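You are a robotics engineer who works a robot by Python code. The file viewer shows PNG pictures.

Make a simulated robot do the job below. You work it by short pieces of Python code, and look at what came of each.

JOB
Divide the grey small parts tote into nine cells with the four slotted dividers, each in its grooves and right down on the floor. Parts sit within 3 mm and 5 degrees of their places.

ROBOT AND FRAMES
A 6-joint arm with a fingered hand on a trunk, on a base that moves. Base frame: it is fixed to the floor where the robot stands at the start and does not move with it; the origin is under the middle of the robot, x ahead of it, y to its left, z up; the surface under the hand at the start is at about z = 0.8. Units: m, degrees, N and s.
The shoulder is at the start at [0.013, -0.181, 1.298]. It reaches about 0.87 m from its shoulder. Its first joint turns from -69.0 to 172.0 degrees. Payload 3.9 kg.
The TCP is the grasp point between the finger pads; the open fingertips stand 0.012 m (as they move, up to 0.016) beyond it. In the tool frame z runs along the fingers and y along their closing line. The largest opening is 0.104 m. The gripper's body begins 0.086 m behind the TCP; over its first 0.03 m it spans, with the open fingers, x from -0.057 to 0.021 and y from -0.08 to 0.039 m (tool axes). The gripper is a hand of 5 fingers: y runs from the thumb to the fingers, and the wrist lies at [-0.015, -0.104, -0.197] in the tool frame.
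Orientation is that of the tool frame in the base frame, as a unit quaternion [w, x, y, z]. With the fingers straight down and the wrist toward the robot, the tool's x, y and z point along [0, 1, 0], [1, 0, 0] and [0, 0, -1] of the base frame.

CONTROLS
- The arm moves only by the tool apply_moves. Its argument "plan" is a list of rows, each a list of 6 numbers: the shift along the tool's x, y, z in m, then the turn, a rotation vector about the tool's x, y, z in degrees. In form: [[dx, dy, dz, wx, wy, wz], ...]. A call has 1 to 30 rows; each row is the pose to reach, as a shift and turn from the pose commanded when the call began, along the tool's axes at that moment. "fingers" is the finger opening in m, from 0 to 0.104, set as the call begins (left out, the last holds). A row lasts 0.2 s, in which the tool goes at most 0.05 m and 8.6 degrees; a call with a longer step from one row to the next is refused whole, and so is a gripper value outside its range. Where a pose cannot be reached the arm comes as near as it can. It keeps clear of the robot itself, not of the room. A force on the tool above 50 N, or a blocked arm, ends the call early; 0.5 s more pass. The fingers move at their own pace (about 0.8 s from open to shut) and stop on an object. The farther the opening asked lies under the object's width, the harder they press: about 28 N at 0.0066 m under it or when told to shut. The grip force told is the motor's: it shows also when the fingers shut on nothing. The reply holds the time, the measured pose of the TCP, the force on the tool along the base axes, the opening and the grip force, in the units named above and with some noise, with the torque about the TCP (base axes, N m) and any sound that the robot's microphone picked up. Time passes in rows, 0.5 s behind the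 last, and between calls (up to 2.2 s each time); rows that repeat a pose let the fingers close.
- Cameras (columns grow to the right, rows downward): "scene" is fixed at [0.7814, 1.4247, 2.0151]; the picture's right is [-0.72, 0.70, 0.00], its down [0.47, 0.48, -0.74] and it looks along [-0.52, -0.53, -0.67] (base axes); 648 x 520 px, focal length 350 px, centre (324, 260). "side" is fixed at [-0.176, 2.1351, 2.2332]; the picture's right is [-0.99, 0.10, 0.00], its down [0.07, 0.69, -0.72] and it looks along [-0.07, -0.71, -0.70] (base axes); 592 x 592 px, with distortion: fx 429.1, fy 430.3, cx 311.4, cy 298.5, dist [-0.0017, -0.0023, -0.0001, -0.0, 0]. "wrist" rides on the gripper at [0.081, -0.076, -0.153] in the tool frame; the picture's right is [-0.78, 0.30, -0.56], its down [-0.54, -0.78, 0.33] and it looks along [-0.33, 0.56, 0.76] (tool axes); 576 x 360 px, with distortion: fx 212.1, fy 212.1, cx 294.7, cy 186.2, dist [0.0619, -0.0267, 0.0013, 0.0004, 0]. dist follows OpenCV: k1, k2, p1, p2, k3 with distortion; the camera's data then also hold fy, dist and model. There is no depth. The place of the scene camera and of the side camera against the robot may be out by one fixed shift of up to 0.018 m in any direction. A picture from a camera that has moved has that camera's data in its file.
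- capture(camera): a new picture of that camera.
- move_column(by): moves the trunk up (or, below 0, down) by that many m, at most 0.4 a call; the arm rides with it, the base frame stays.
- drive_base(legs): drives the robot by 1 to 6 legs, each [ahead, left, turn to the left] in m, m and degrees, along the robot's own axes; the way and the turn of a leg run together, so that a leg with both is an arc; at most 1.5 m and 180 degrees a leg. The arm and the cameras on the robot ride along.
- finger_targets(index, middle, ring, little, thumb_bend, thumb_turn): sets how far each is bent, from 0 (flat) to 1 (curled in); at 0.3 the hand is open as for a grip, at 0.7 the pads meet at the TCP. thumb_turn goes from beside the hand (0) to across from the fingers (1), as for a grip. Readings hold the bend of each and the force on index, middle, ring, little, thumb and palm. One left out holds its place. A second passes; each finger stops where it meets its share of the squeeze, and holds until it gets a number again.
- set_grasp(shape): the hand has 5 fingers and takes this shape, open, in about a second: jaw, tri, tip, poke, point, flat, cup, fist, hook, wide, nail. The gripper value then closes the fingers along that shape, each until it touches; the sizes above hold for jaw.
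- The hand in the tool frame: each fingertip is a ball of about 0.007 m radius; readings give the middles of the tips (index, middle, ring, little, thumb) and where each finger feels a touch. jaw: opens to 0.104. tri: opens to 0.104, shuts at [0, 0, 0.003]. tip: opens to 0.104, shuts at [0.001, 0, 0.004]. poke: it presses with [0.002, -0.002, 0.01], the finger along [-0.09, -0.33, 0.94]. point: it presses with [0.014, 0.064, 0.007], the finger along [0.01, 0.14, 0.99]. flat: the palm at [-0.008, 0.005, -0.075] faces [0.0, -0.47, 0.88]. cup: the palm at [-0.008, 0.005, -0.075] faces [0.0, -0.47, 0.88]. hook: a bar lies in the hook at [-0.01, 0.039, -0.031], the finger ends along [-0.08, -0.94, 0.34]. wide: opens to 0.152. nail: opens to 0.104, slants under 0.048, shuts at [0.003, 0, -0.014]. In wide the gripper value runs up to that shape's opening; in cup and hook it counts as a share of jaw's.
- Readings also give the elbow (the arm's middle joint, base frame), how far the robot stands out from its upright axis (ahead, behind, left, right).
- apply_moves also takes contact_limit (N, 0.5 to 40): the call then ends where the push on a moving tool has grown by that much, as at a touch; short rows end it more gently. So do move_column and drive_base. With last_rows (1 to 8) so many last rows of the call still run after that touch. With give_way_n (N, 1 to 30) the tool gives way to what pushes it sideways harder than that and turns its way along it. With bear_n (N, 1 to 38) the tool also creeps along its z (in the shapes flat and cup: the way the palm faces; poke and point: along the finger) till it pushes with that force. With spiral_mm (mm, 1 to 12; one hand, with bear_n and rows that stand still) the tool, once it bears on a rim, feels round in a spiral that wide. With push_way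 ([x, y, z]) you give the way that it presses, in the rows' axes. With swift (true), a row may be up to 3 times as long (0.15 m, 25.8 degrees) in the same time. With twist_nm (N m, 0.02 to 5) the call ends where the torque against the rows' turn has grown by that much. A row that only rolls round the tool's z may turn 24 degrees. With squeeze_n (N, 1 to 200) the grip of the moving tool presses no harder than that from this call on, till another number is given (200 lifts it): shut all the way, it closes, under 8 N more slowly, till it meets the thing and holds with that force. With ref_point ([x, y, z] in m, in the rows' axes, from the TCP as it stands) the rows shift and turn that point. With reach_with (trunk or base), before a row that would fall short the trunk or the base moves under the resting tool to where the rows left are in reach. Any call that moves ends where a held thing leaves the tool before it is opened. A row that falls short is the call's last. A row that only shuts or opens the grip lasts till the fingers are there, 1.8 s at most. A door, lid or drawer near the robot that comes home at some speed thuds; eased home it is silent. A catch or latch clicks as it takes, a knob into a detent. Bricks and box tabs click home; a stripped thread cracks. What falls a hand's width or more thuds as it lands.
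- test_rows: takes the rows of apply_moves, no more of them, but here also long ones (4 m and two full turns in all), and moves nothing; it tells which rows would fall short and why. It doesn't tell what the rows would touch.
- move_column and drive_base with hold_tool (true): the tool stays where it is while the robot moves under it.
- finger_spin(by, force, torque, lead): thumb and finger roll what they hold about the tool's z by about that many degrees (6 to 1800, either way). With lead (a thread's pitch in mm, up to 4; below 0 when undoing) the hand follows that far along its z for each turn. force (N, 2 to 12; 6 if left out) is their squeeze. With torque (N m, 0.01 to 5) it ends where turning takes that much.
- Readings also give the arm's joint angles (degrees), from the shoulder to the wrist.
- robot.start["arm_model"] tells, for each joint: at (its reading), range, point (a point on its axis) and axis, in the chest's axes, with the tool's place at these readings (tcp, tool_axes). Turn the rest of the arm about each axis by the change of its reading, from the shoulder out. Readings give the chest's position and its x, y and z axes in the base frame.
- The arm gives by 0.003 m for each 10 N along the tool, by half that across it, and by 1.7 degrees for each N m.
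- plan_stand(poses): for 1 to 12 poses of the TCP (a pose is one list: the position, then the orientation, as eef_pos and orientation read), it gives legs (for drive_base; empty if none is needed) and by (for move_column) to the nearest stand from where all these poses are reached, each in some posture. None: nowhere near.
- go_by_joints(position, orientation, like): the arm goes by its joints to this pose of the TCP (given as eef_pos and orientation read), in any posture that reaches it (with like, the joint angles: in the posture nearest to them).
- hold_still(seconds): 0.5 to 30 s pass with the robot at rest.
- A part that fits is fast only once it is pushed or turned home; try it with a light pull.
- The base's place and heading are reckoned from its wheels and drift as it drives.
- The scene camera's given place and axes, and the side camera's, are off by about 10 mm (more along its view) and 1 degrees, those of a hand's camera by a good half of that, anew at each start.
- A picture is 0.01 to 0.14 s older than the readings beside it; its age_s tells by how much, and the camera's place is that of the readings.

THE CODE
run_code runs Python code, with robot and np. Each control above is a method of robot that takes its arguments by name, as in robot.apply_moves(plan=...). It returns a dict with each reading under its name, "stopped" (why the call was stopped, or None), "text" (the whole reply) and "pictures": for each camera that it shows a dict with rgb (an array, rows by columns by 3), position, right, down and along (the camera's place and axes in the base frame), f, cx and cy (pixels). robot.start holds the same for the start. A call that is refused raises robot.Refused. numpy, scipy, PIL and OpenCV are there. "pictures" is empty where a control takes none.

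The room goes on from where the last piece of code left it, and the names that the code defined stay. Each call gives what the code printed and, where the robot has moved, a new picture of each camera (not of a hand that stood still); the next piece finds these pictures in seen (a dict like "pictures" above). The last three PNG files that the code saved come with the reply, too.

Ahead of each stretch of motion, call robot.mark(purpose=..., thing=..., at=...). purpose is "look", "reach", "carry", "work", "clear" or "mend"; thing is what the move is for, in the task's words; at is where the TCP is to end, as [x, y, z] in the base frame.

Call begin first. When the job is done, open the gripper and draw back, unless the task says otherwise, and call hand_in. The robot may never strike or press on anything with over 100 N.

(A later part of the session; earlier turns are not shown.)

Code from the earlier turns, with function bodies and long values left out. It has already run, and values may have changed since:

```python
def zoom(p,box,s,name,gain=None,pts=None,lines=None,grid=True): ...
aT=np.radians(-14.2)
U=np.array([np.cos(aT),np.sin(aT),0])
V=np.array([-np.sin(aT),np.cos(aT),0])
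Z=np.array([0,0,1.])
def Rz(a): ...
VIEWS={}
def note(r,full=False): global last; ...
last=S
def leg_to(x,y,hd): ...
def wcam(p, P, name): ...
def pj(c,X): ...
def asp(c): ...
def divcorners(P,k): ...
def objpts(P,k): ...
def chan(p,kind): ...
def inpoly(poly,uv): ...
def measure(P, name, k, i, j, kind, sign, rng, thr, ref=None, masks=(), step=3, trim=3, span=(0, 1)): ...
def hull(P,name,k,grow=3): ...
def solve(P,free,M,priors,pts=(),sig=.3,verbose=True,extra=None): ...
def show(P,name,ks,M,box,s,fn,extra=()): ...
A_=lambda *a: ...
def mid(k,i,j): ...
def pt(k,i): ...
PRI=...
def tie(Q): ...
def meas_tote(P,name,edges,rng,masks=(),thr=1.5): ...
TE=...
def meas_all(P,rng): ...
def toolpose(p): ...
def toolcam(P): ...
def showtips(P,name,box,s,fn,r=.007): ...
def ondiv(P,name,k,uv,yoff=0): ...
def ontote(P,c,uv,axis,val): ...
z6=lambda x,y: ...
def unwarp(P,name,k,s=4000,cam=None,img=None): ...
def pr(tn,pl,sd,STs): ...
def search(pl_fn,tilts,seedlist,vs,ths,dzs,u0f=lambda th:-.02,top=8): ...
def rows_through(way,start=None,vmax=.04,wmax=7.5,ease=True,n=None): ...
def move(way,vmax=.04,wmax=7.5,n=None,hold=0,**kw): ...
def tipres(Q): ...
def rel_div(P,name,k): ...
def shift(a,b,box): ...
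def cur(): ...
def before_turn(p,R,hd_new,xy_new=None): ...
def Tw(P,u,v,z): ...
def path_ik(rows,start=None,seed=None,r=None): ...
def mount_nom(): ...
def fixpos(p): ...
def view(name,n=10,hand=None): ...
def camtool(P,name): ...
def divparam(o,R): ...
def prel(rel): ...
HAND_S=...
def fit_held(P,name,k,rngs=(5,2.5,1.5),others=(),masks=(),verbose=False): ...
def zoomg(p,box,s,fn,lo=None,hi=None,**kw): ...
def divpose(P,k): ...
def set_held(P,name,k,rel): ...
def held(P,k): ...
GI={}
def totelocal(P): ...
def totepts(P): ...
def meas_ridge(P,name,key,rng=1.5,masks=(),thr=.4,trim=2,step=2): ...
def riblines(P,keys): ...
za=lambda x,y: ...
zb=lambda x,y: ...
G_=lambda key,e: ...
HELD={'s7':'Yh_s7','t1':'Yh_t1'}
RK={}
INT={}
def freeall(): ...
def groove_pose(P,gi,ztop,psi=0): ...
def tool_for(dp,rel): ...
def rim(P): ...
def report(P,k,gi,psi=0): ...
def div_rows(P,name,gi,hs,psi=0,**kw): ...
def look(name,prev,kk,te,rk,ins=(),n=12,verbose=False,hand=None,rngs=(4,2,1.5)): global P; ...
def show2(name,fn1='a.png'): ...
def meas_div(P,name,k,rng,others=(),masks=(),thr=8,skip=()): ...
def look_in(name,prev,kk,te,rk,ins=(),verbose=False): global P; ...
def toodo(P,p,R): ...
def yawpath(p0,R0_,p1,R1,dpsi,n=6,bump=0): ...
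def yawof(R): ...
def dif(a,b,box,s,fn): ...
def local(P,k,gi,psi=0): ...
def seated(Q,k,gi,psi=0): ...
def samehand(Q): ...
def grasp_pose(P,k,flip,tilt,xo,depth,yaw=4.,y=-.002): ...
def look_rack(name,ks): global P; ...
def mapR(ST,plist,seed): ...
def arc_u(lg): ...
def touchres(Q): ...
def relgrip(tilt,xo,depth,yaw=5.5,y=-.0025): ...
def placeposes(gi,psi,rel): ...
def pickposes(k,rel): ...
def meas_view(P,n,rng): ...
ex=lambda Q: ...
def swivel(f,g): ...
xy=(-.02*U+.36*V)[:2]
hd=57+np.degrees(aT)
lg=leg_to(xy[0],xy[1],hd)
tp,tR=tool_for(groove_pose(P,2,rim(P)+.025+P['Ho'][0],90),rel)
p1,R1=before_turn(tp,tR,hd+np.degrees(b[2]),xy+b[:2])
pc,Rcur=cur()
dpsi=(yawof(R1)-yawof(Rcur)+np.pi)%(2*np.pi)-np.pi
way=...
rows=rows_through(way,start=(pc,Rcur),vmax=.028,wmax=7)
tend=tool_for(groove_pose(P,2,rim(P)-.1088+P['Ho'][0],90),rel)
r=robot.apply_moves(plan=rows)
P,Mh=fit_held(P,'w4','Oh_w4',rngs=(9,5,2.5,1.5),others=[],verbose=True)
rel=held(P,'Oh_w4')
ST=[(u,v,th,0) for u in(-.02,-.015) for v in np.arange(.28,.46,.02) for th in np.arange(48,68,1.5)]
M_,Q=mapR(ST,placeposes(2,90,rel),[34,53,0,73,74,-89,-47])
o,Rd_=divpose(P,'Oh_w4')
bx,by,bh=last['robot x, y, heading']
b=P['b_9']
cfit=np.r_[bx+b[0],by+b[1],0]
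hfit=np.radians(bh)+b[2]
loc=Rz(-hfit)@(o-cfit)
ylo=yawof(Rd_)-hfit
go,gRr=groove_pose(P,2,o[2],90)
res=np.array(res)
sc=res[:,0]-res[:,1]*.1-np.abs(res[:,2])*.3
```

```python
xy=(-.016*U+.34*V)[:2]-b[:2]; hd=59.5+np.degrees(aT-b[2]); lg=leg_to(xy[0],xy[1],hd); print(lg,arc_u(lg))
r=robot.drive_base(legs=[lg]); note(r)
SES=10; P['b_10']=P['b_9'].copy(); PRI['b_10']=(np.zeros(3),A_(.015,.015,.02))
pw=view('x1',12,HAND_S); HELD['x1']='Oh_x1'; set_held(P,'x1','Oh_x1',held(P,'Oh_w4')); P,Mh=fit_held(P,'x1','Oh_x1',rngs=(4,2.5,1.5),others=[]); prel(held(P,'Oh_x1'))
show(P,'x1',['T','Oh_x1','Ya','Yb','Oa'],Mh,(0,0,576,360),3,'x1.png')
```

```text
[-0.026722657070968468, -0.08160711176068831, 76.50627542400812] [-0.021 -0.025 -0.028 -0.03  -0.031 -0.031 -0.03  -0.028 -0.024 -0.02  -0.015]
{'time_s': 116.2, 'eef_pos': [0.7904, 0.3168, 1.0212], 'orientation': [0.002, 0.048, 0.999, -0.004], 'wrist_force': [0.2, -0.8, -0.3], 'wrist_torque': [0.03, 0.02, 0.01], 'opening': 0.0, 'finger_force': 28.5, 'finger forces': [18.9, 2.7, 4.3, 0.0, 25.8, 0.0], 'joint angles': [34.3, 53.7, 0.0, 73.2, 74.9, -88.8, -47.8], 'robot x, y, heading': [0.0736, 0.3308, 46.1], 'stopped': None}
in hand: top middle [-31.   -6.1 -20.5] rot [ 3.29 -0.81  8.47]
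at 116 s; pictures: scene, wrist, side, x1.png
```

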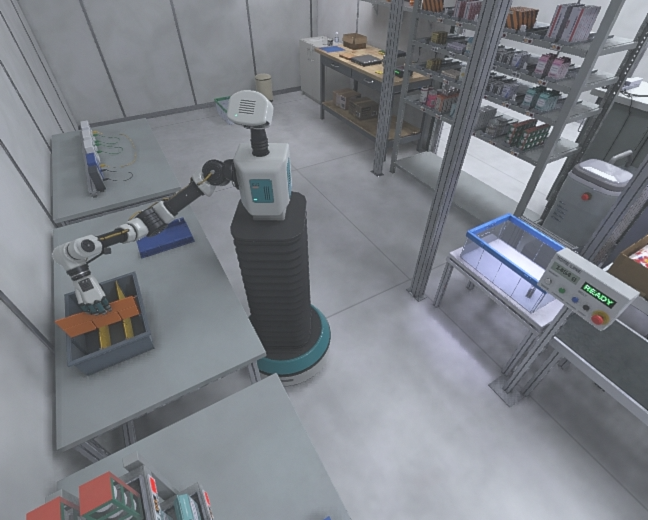

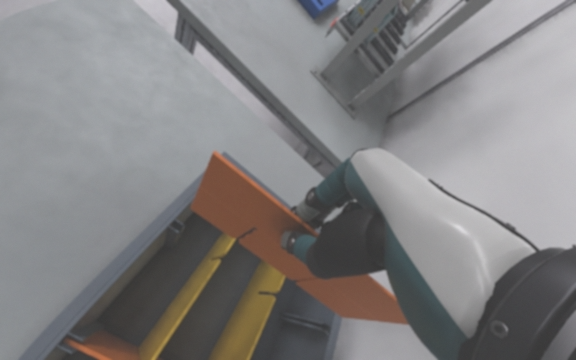

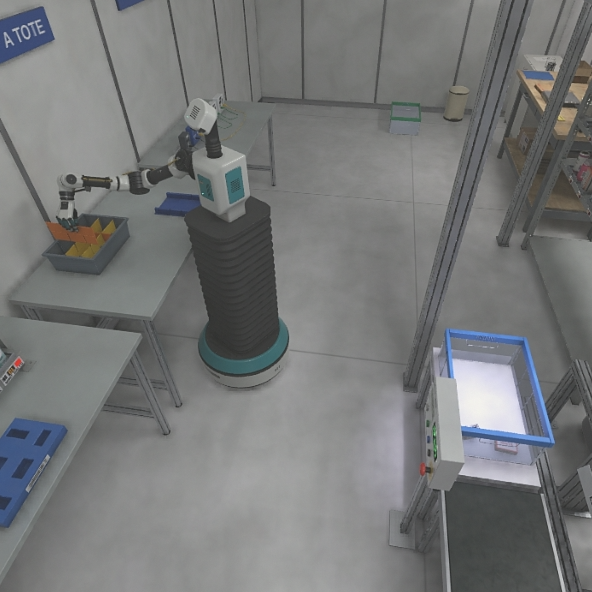

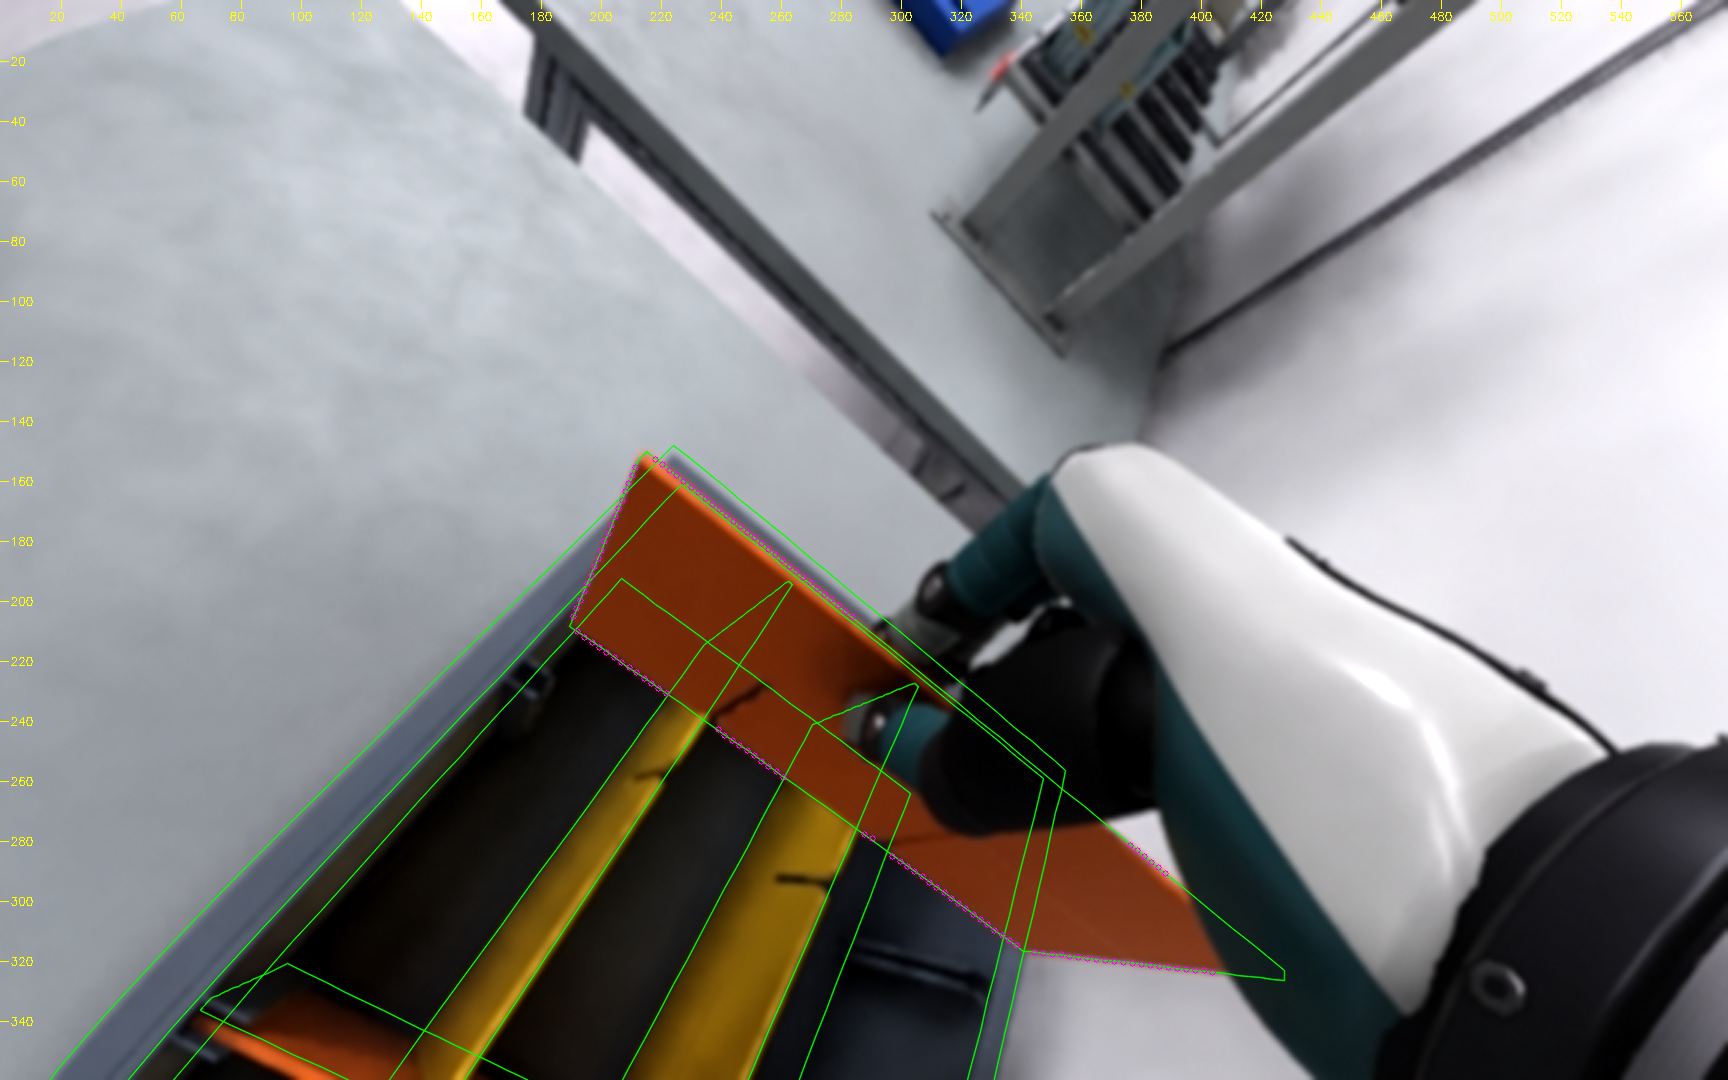

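```python
print(list(GI.items())[:12])
zoom(VIEWS['x1'],(140,190,250,300),10,'a.png',gain=2.5)
zoom(VIEWS['x1'],(250,270,360,360),10,'b.png',gain=2.5)
zoom(VIEWS['x1'],(20,290,160,360),10,'c.png',gain=2.5)
```

```text
[(('top', 0, 1, 1), (20, 21)), (('front', 0, 1, 1), (22, 23)), (('top', 0, 1, -1), (24, 25)), (('front', 0, 1, -1), (26, 27)), (('top', 0, -1, 1), (28, 29)), (('front', 0, -1, 1), (30, 31)), (('top', 0, -1, -1), (32, 33)), (('front', 0, -1, -1), (34, 35)), (('top', 1, 1, 1), (36, 37)), (('front', 1, 1, 1), (38, 39)), (('top', 1, 1, -1), (40, 41)), (('front', 1, 1, -1), (42, 43))]
at 116 s; pictures: a.png, b.png, c.png
```

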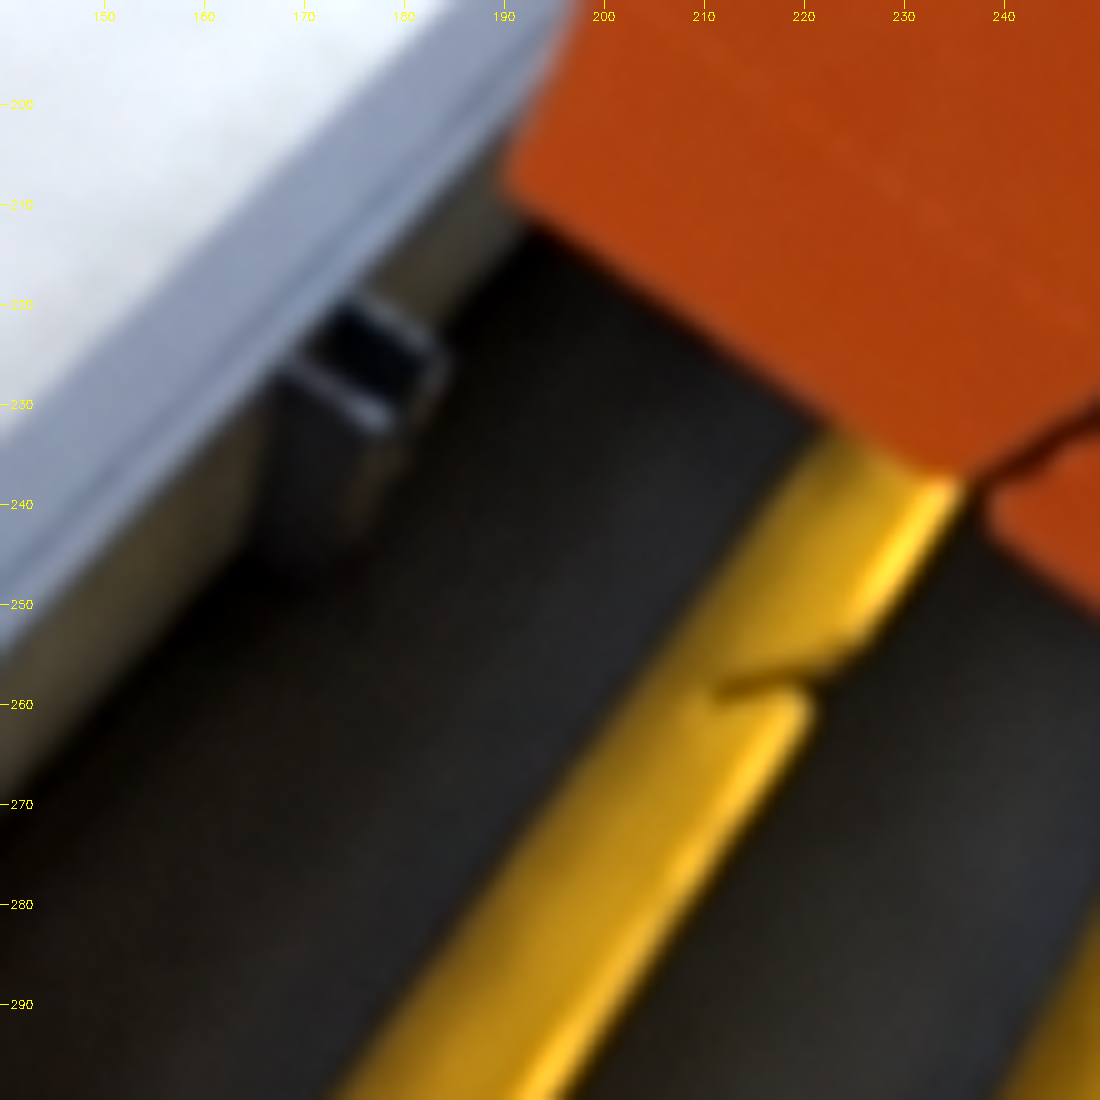

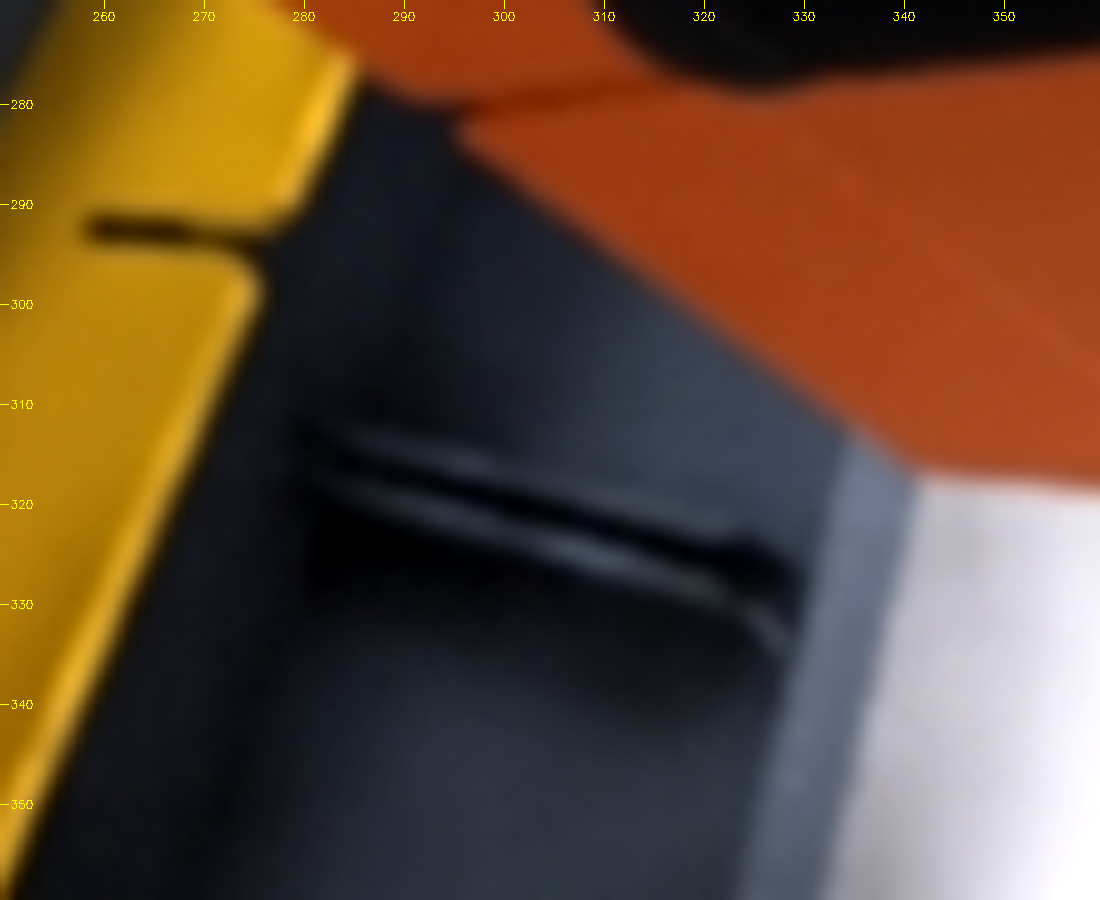

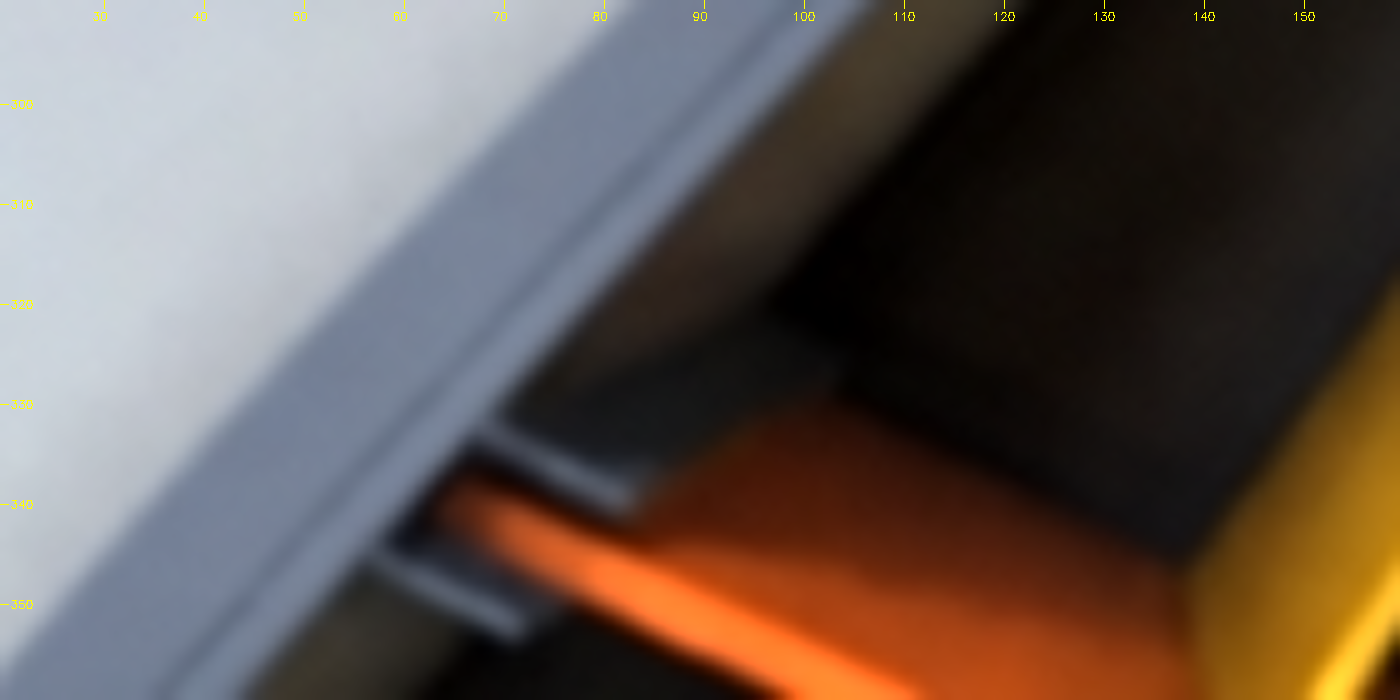

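```python
RKx=[('top',2,-1,1),('top',2,-1,-1),('top',3,-1,1),('top',3,-1,-1),('front',2,1,1),('front',2,1,-1),('top',2,1,-1)]
c=wcam(VIEWS['x1'],P,'x1')
for k,L in zip(RKx,riblines(P,RKx)): print(k,pj(c,L).round(1).tolist())
```

```text
('top', 2, -1, 1) [[175.9, 214.9], [185.4, 221.2]]
('top', 2, -1, -1) [[169.7, 221.5], [179.5, 227.8]]
('top', 3, -1, 1) [[72.0, 326.0], [86.6, 333.1]]
('top', 3, -1, -1) [[61.0, 338.3], [76.0, 345.6]]
('front', 2, 1, 1) [[315.5, 315.5], [280.9, 307.8]]
('front', 2, 1, -1) [[313.9, 321.0], [279.1, 312.2]]
('top', 2, 1, -1) [[328.8, 328.3], [322.7, 324.1]]
at 116 s; pictures: none, as the robot has not moved
```

```python
pts=[('x1',G_(('top',2,-1,1),1),A_(183.8,225.5),.8),('x1',G_(('top',2,-1,-1),1),A_(178.3,231.8),.8),('x1',G_(('top',3,-1,1),1),A_(82.8,339.8),.8),('x1',G_(('top',3,-1,-1),1),A_(72,352.7),.8),('x1',G_(('top',2,1,-1),0),A_(328.5,335),1.)]
P=solve(P,['b_10'],[],PRI,pts)
TEx=[(1,2,-1),(5,6,-1),(7,4,-1),(3,0,-1),(0,1,-1)]
TE['x1']=TEx; RK['x1']=RKx; INT['x1']=['Ya','Yb']
for rng in(3,2,1.5):
    M=meas_view(P,'x1',rng); P=solve(P,['b_10','v_x1','Oh_x1'],M,PRI,pts,verbose=rng<2)
prel(held(P,'Oh_x1')); report(P,'Oh_x1',2,90)
show(P,'x1',['T','Oh_x1','Ya','Yb','Oa'],M,(20,130,440,360),4,'x1.png',extra=riblines(P,RKx))
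print(ondiv(P,'x1','Yb',np.array([[211.5,258.7],[222,257]]),-.0015),ondiv(P,'x1','Ya',np.array([[258.5,292.3],[275,293.7]]),-.0015))
```

```text
pts [[0.4, 0.1], [-0.2, 0.5], [-0.1, 0.0], [-0.1, -0.3], [-0.0, -0.3]]
b_10 [-0.003  -0.0029 -0.0077] +- [0.0005 0.0024 0.0037]
x1 T 1 2 85 med -0.29 sd 0.12 | x1 T 5 6 69 med 0.06 sd 0.12 | x1 T 7 4 14 med -0.07 sd 0.15 | x1 T 3 0 12 med 0.15 sd 0.09 | x1 T 0 1 26 med 0.04 sd 0.04 | x1 Ya 2 6 26 med -0.39 sd 0.24 | x1 Yb 2 6 44 med -0.22 sd 0.17 | x1 Oh_x1 0 1 21 med -0.01 sd 0.09 | x1 Oh_x1 1 5 40 med 0.02 sd 0.11 | x1 Oh_x1 2 6 35 med 0.02 sd 0.08 | x1 Oh_x1 4 5 19 med 0.02 sd 0.09 | x1 T 60 61 4 med 0.33 sd 0.06 | x1 T 64 65 4 med 0.25 sd 0.02 | x1 T 76 77 7 med -0.05 sd 0.03 | x1 T 80 81 7 med -0.11 sd 0.04 | x1 T 54 55 16 med 0.05 sd 0.09 | x1 T 58 59 17 med 0.05 sd 0.10 | x1 T 56 57 2 med -0.30 sd 0.14 | 
pts [[-0.1, -0.4], [-0.7, 0.1], [-0.7, -0.2], [-0.6, -0.5], [-0.2, -1.1]]
b_10 [-0.0022 -0.0014 -0.0103] +- [0.0007 0.0009 0.0008]
v_x1 [-0.     -0.     -0.0002 -0.0001 -0.0001 -0.    ] +- [0.0007 0.0007 0.0001 0.0007 0.0006 0.0007]
Oh_x1 [-0.031  -0.0061 -0.0205  0.0574 -0.0141  0.1478] +- [0.0002 0.0003 0.0005 0.0023 0.003  0.002 ]
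in hand: top middle [-31.   -6.1 -20.5] rot [ 3.29 -0.81  8.47]
Oh_x1 [along, across, below rim] mm: bottom +x [118.1  16.6 -21.8] bottom -x [-109.6   15.5  -27.3] top +x [ 128.2   23.2 -125.4] top -x [-114.6   22.  -131.4]
[[ 0.0763 -0.0015  0.0443]
 [ 0.0736 -0.0015 -0.0059]] [[ 0.0752 -0.0015  0.0512]
 [ 0.075  -0.0015  0.0026]]
at 116 s; pictures: x1.png
```

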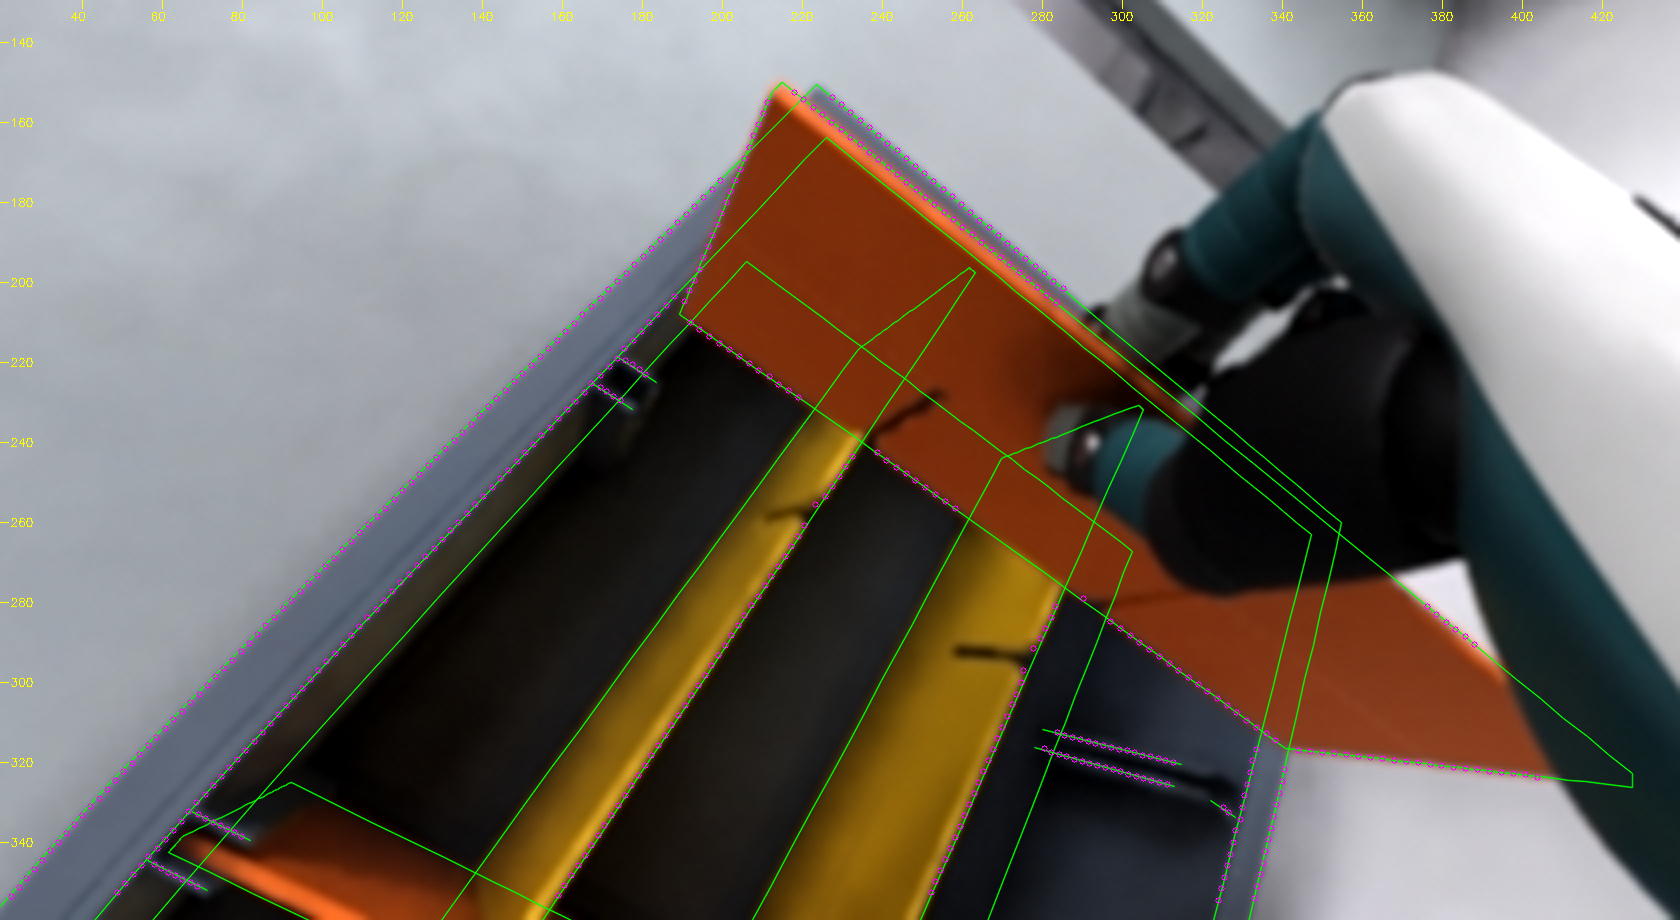

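```python
rows=div_rows(P,'x1',2,[.004],psi=90,n=4); print(np.round(rows,4)); print(path_ik(np.array(rows)))
tend=tool_for(groove_pose(P,2,rim(P)-.1088+P['Ho'][0],90),held(P,'Oh_x1'))
robot.mark(purpose='carry',thing='second orange divider',at=[float(x) for x in toodo(P,*tend)[0]])
r=robot.apply_moves(plan=rows); note(r)
M=look('x2','x1','O',TEx,RKx,ins=['Ya','Yb'],verbose=True); report(P,HELD['x2'],2,90)
show(P,'x2',['T',HELD['x2'],'Ya','Yb'],M,(140,130,440,360),5,'x2.png',extra=riblines(P,RKx))
zoom(VIEWS['x2'],(140,130,440,360),5,'x2raw.png',gain=2)
```

```text
[[-0.0005 -0.0037  0.0033 -0.6271  0.1447 -0.0528]
 [-0.0015 -0.011   0.0098 -1.8813  0.434  -0.1583]
 [-0.0026 -0.0183  0.0163 -3.1355  0.7234 -0.2638]
 [-0.0031 -0.022   0.0196 -3.7625  0.8681 -0.3166]]
[[ 34.  54.  72.  76. -88. -49.   0.  27.]
 [ 32.  56.  71.  79. -86. -51.   0.  29.]
 [ 31.  57.  69.  82. -85. -53.   0.  28.]
 [ 30.  57.  69.  83. -84. -54.   0.  28.]]
{'time_s': 117.5, 'eef_pos': [0.7921, 0.293, 1.0012], 'orientation': [-0.004, 0.05, 0.998, 0.028], 'wrist_force': [0.7, -0.1, 0.0], 'wrist_torque': [0.04, 0.05, -0.02], 'opening': 0.0, 'finger_force': 28.0, 'finger forces': [19.1, 2.0, 4.6, 0.0, 25.7, 0.0], 'joint angles': [29.6, 57.5, 0.0, 70.1, 83.2, -83.4, -52.7], 'robot x, y, heading': [0.0736, 0.3308, 46.1], 'stopped': None}
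x2 T 1 2 99 med -0.37 sd 0.11 | x2 T 5 6 79 med 0.04 sd 0.14 | x2 T 7 4 11 med 0.19 sd 0.12 | x2 T 3 0 11 med 0.06 sd 0.08 | x2 T 0 1 27 med -0.00 sd 0.05 | x2 Ya 2 6 26 med -0.38 sd 0.21 | x2 Yb 2 6 45 med -0.22 sd 0.17 | x2 Oh_x2 0 1 21 med -0.00 sd 0.10 | x2 Oh_x2 1 5 40 med 0.04 sd 0.13 | x2 Oh_x2 2 6 33 med 0.03 sd 0.14 | x2 Oh_x2 4 5 19 med 0.01 sd 0.14 | x2 T 60 61 3 med 0.39 sd 0.03 | x2 T 64 65 5 med 0.30 sd 0.03 | x2 T 76 77 7 med 0.03 sd 0.05 | x2 T 80 81 8 med -0.09 sd 0.03 | x2 T 54 55 18 med 0.00 sd 0.09 | x2 T 58 59 18 med 0.05 sd 0.06 | x2 T 56 57 2 med 0.53 sd 0.17 | 
pts []
v_x2 [ 0.0003  0.0014 -0.0002 -0.0002  0.0003  0.0019] +- [0.0002 0.0002 0.0002 0.0008 0.0008 0.0004]
Oh_x2 [-0.0307 -0.0061 -0.0209  0.0596 -0.0214  0.1562] +- [0.0002 0.0003 0.0005 0.0024 0.0031 0.0021]
in hand: top middle [-30.7  -6.1 -20.9] rot [ 3.41 -1.22  8.95]
view corr [ 0.3  1.4 -0.2 -0.2  0.3  1.9]
Oh_x2 [along, across, below rim] mm: bottom +x [112.5   0.9  -3. ] bottom -x [-115.2   -2.4   -4.9] top +x [ 121.     1.6 -107. ] top -x [-121.9   -1.9 -109.1]
at 117 s; pictures: scene, wrist, side, x2.png, x2raw.png
```

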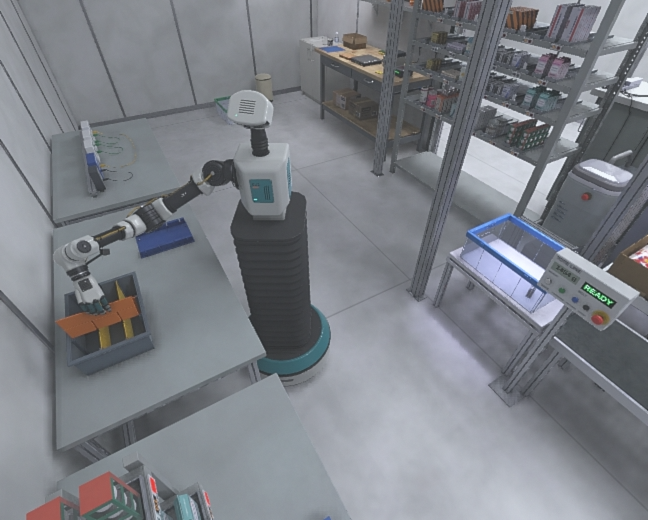

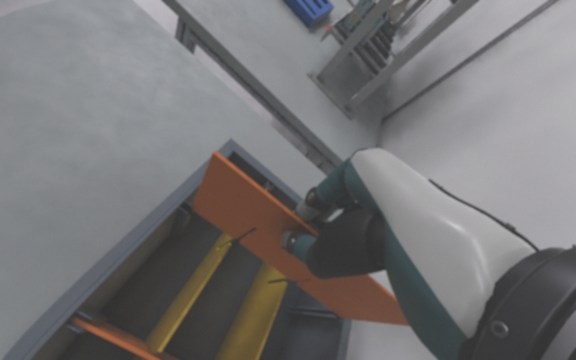

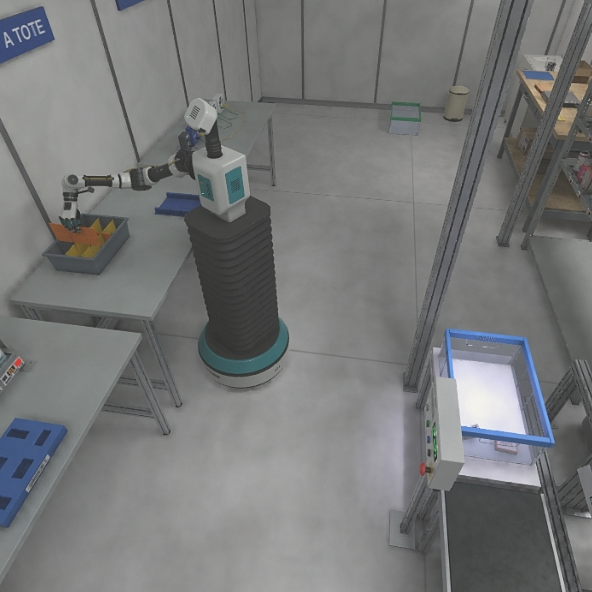

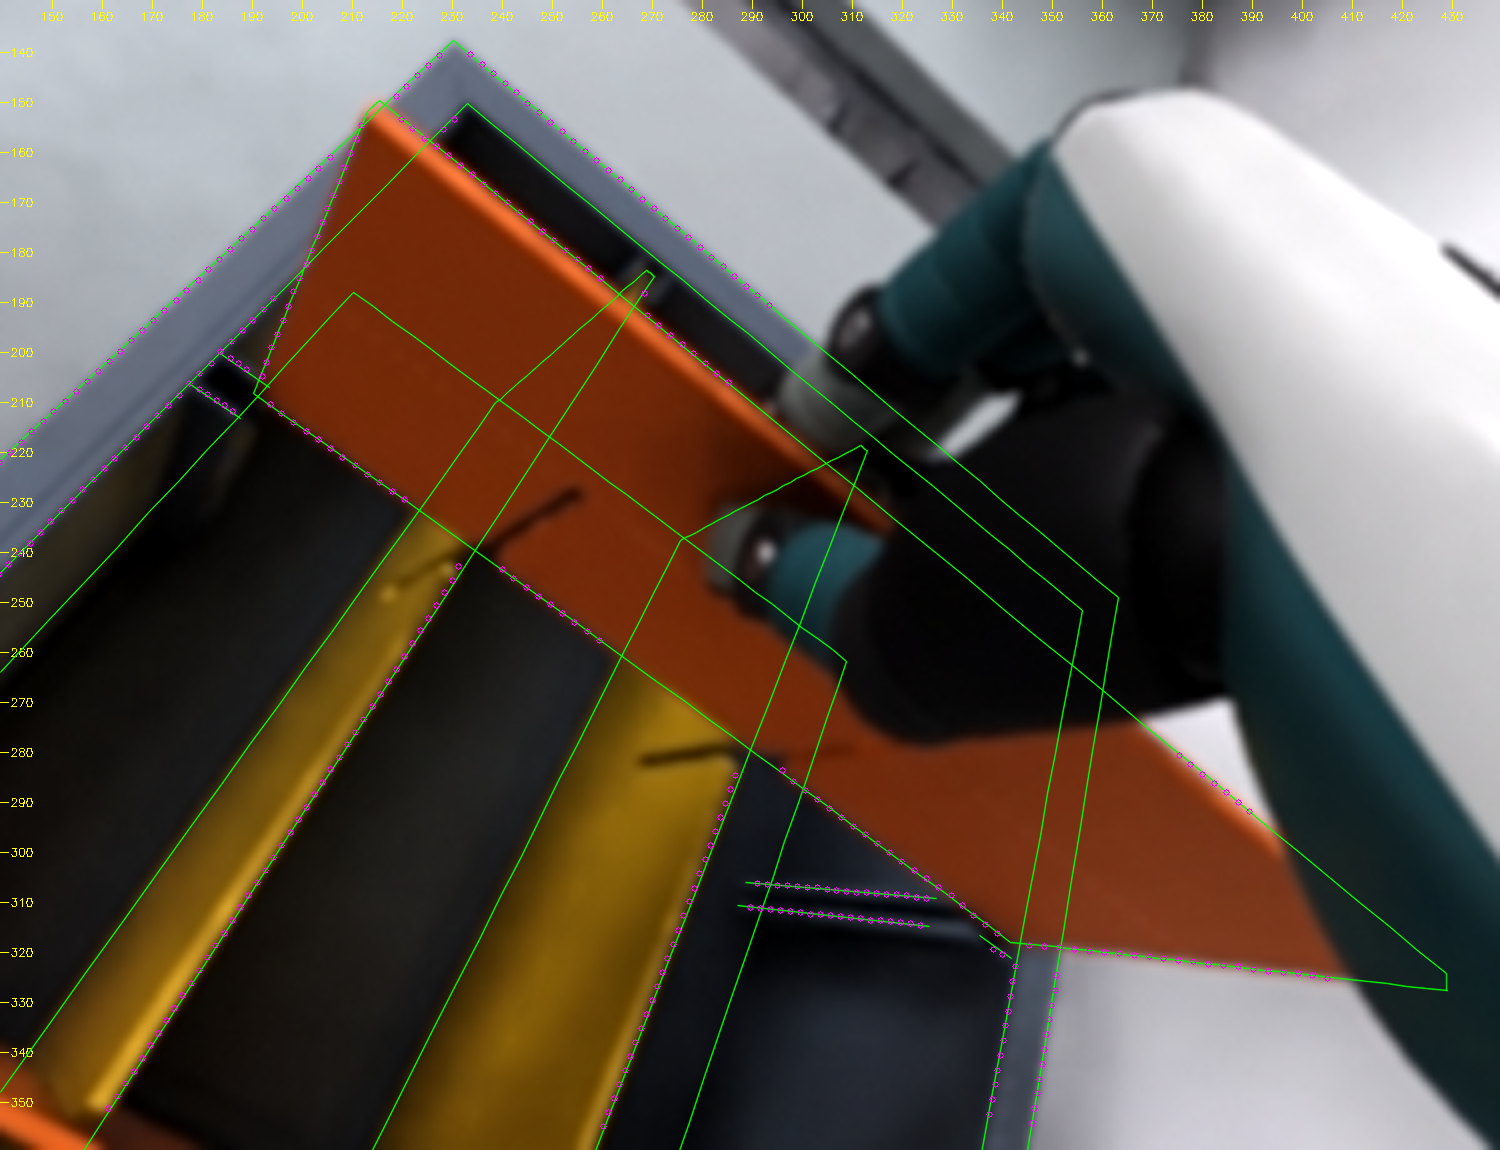

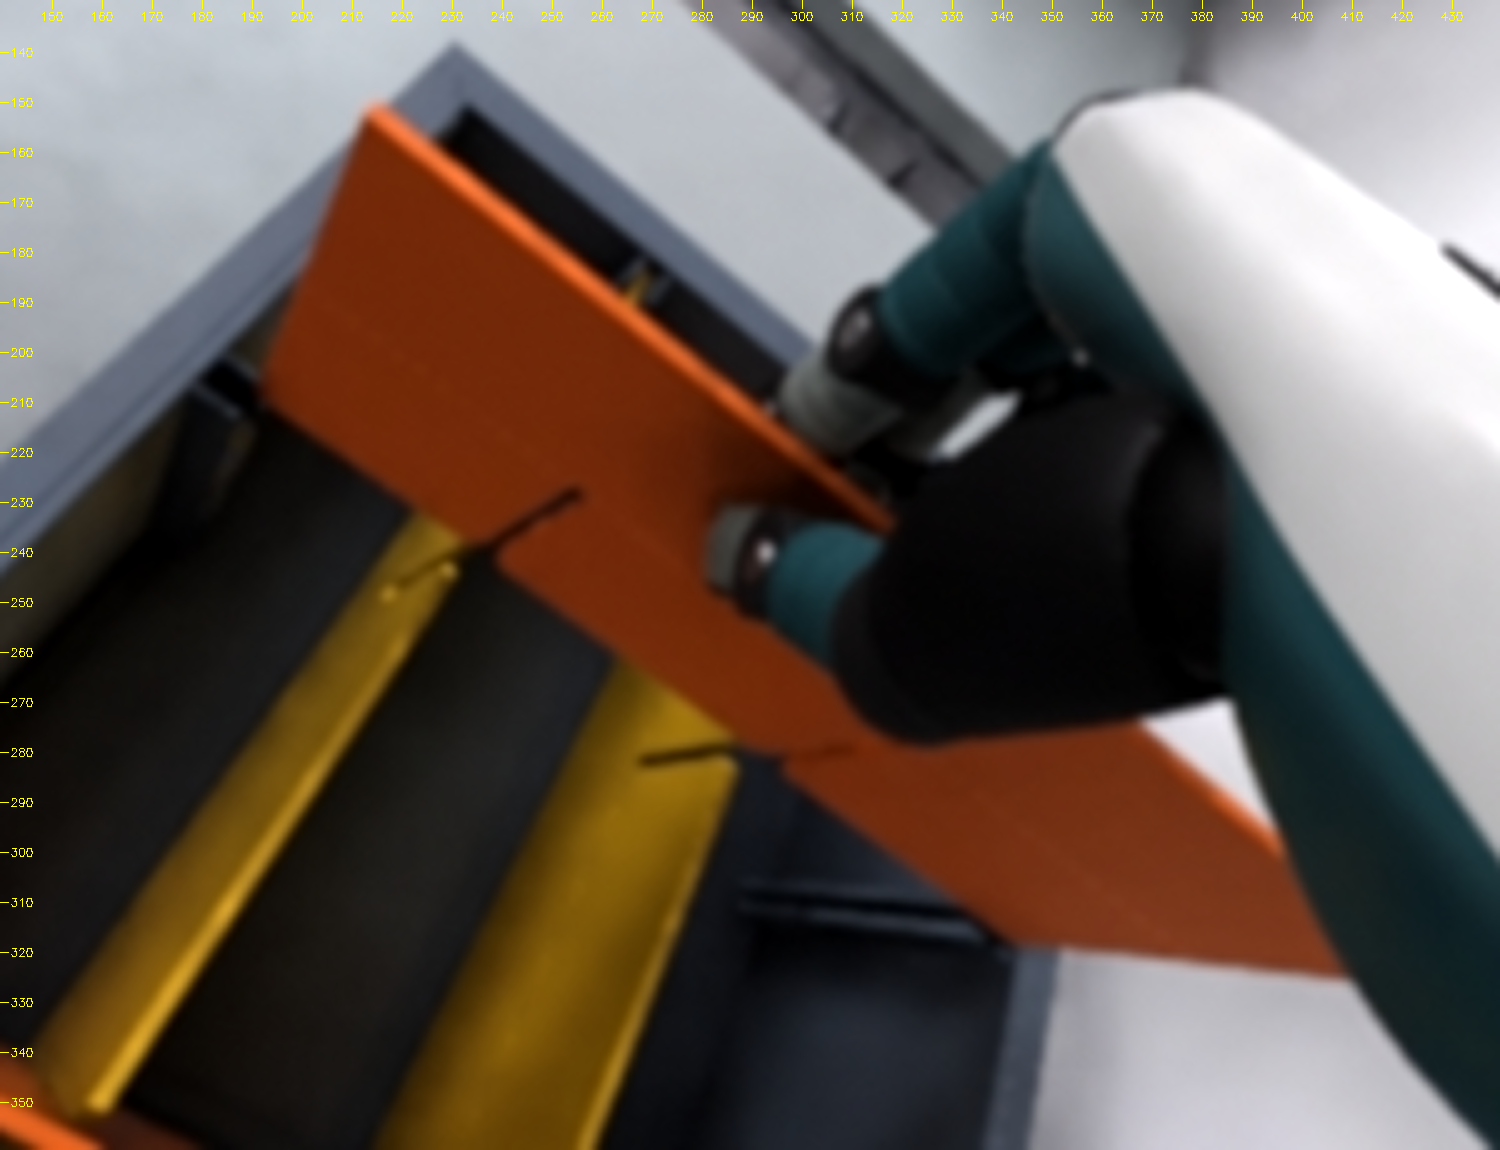

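```python
k=HELD['x2']; keep=P[k].copy(); P[k]=.7*keep+.3*P['Oh_x1']
rows=[div_rows(P,'x2',2,[h],psi=90,n=1)[0] for h in(.002,-.002,-.007,-.014,-.024)]; P[k]=keep; print(np.round(rows,4))
r=robot.apply_moves(plan=rows,contact_limit=4); note(r)
M=look_in('x3','x2','O',TEx,RKx,ins=['Ya','Yb']); report(P,HELD['x3'],2,90)
show(P,'x3',['T',HELD['x3'],'Ya','Yb'],M,(140,110,440,360),5,'x3.png',extra=riblines(P,RKx))
zoom(VIEWS['x3'],(140,110,440,360),5,'x3raw.png',gain=2)
```

```text
[[ 0.0007 -0.0001  0.0017 -0.311   0.3582 -0.6709]
 [ 0.0007 -0.0003  0.0057 -0.311   0.3582 -0.6709]
 [ 0.0006 -0.0006  0.0106 -0.311   0.3582 -0.6709]
 [ 0.0006 -0.001   0.0176 -0.311   0.3582 -0.6709]
 [ 0.0005 -0.0015  0.0276 -0.311   0.3582 -0.6709]]
{'time_s': 119.8, 'eef_pos': [0.7899, 0.2949, 0.9758], 'orientation': [-0.008, 0.043, 0.999, 0.03], 'wrist_force': [-0.3, -1.0, -0.1], 'wrist_torque': [0.0, 0.06, 0.02], 'opening': 0.0, 'finger_force': 28.1, 'finger forces': [17.9, 1.6, 5.1, 0.1, 24.7, 0.0], 'joint angles': [29.6, 55.3, 0.0, 66.6, 82.4, -82.9, -56.3], 'robot x, y, heading': [0.0736, 0.3308, 46.1], 'stopped': None}
in hand: top middle [-30.7  -5.9 -22.1] rot [ 4.28 -0.93  8.97]
view corr [ 0.6  0.7 -0.3 -0.9  0.8  0.3]
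Oh_x3 [along, across, below rim] mm: bottom +x [115.   -0.6  19.8] bottom -x [-112.7   -0.8   21.4] top +x [121.9   1.1 -84.3] top -x [-121.1    0.9  -82.6]
at 120 s; pictures: scene, wrist, side, x3.png, x3raw.png
```

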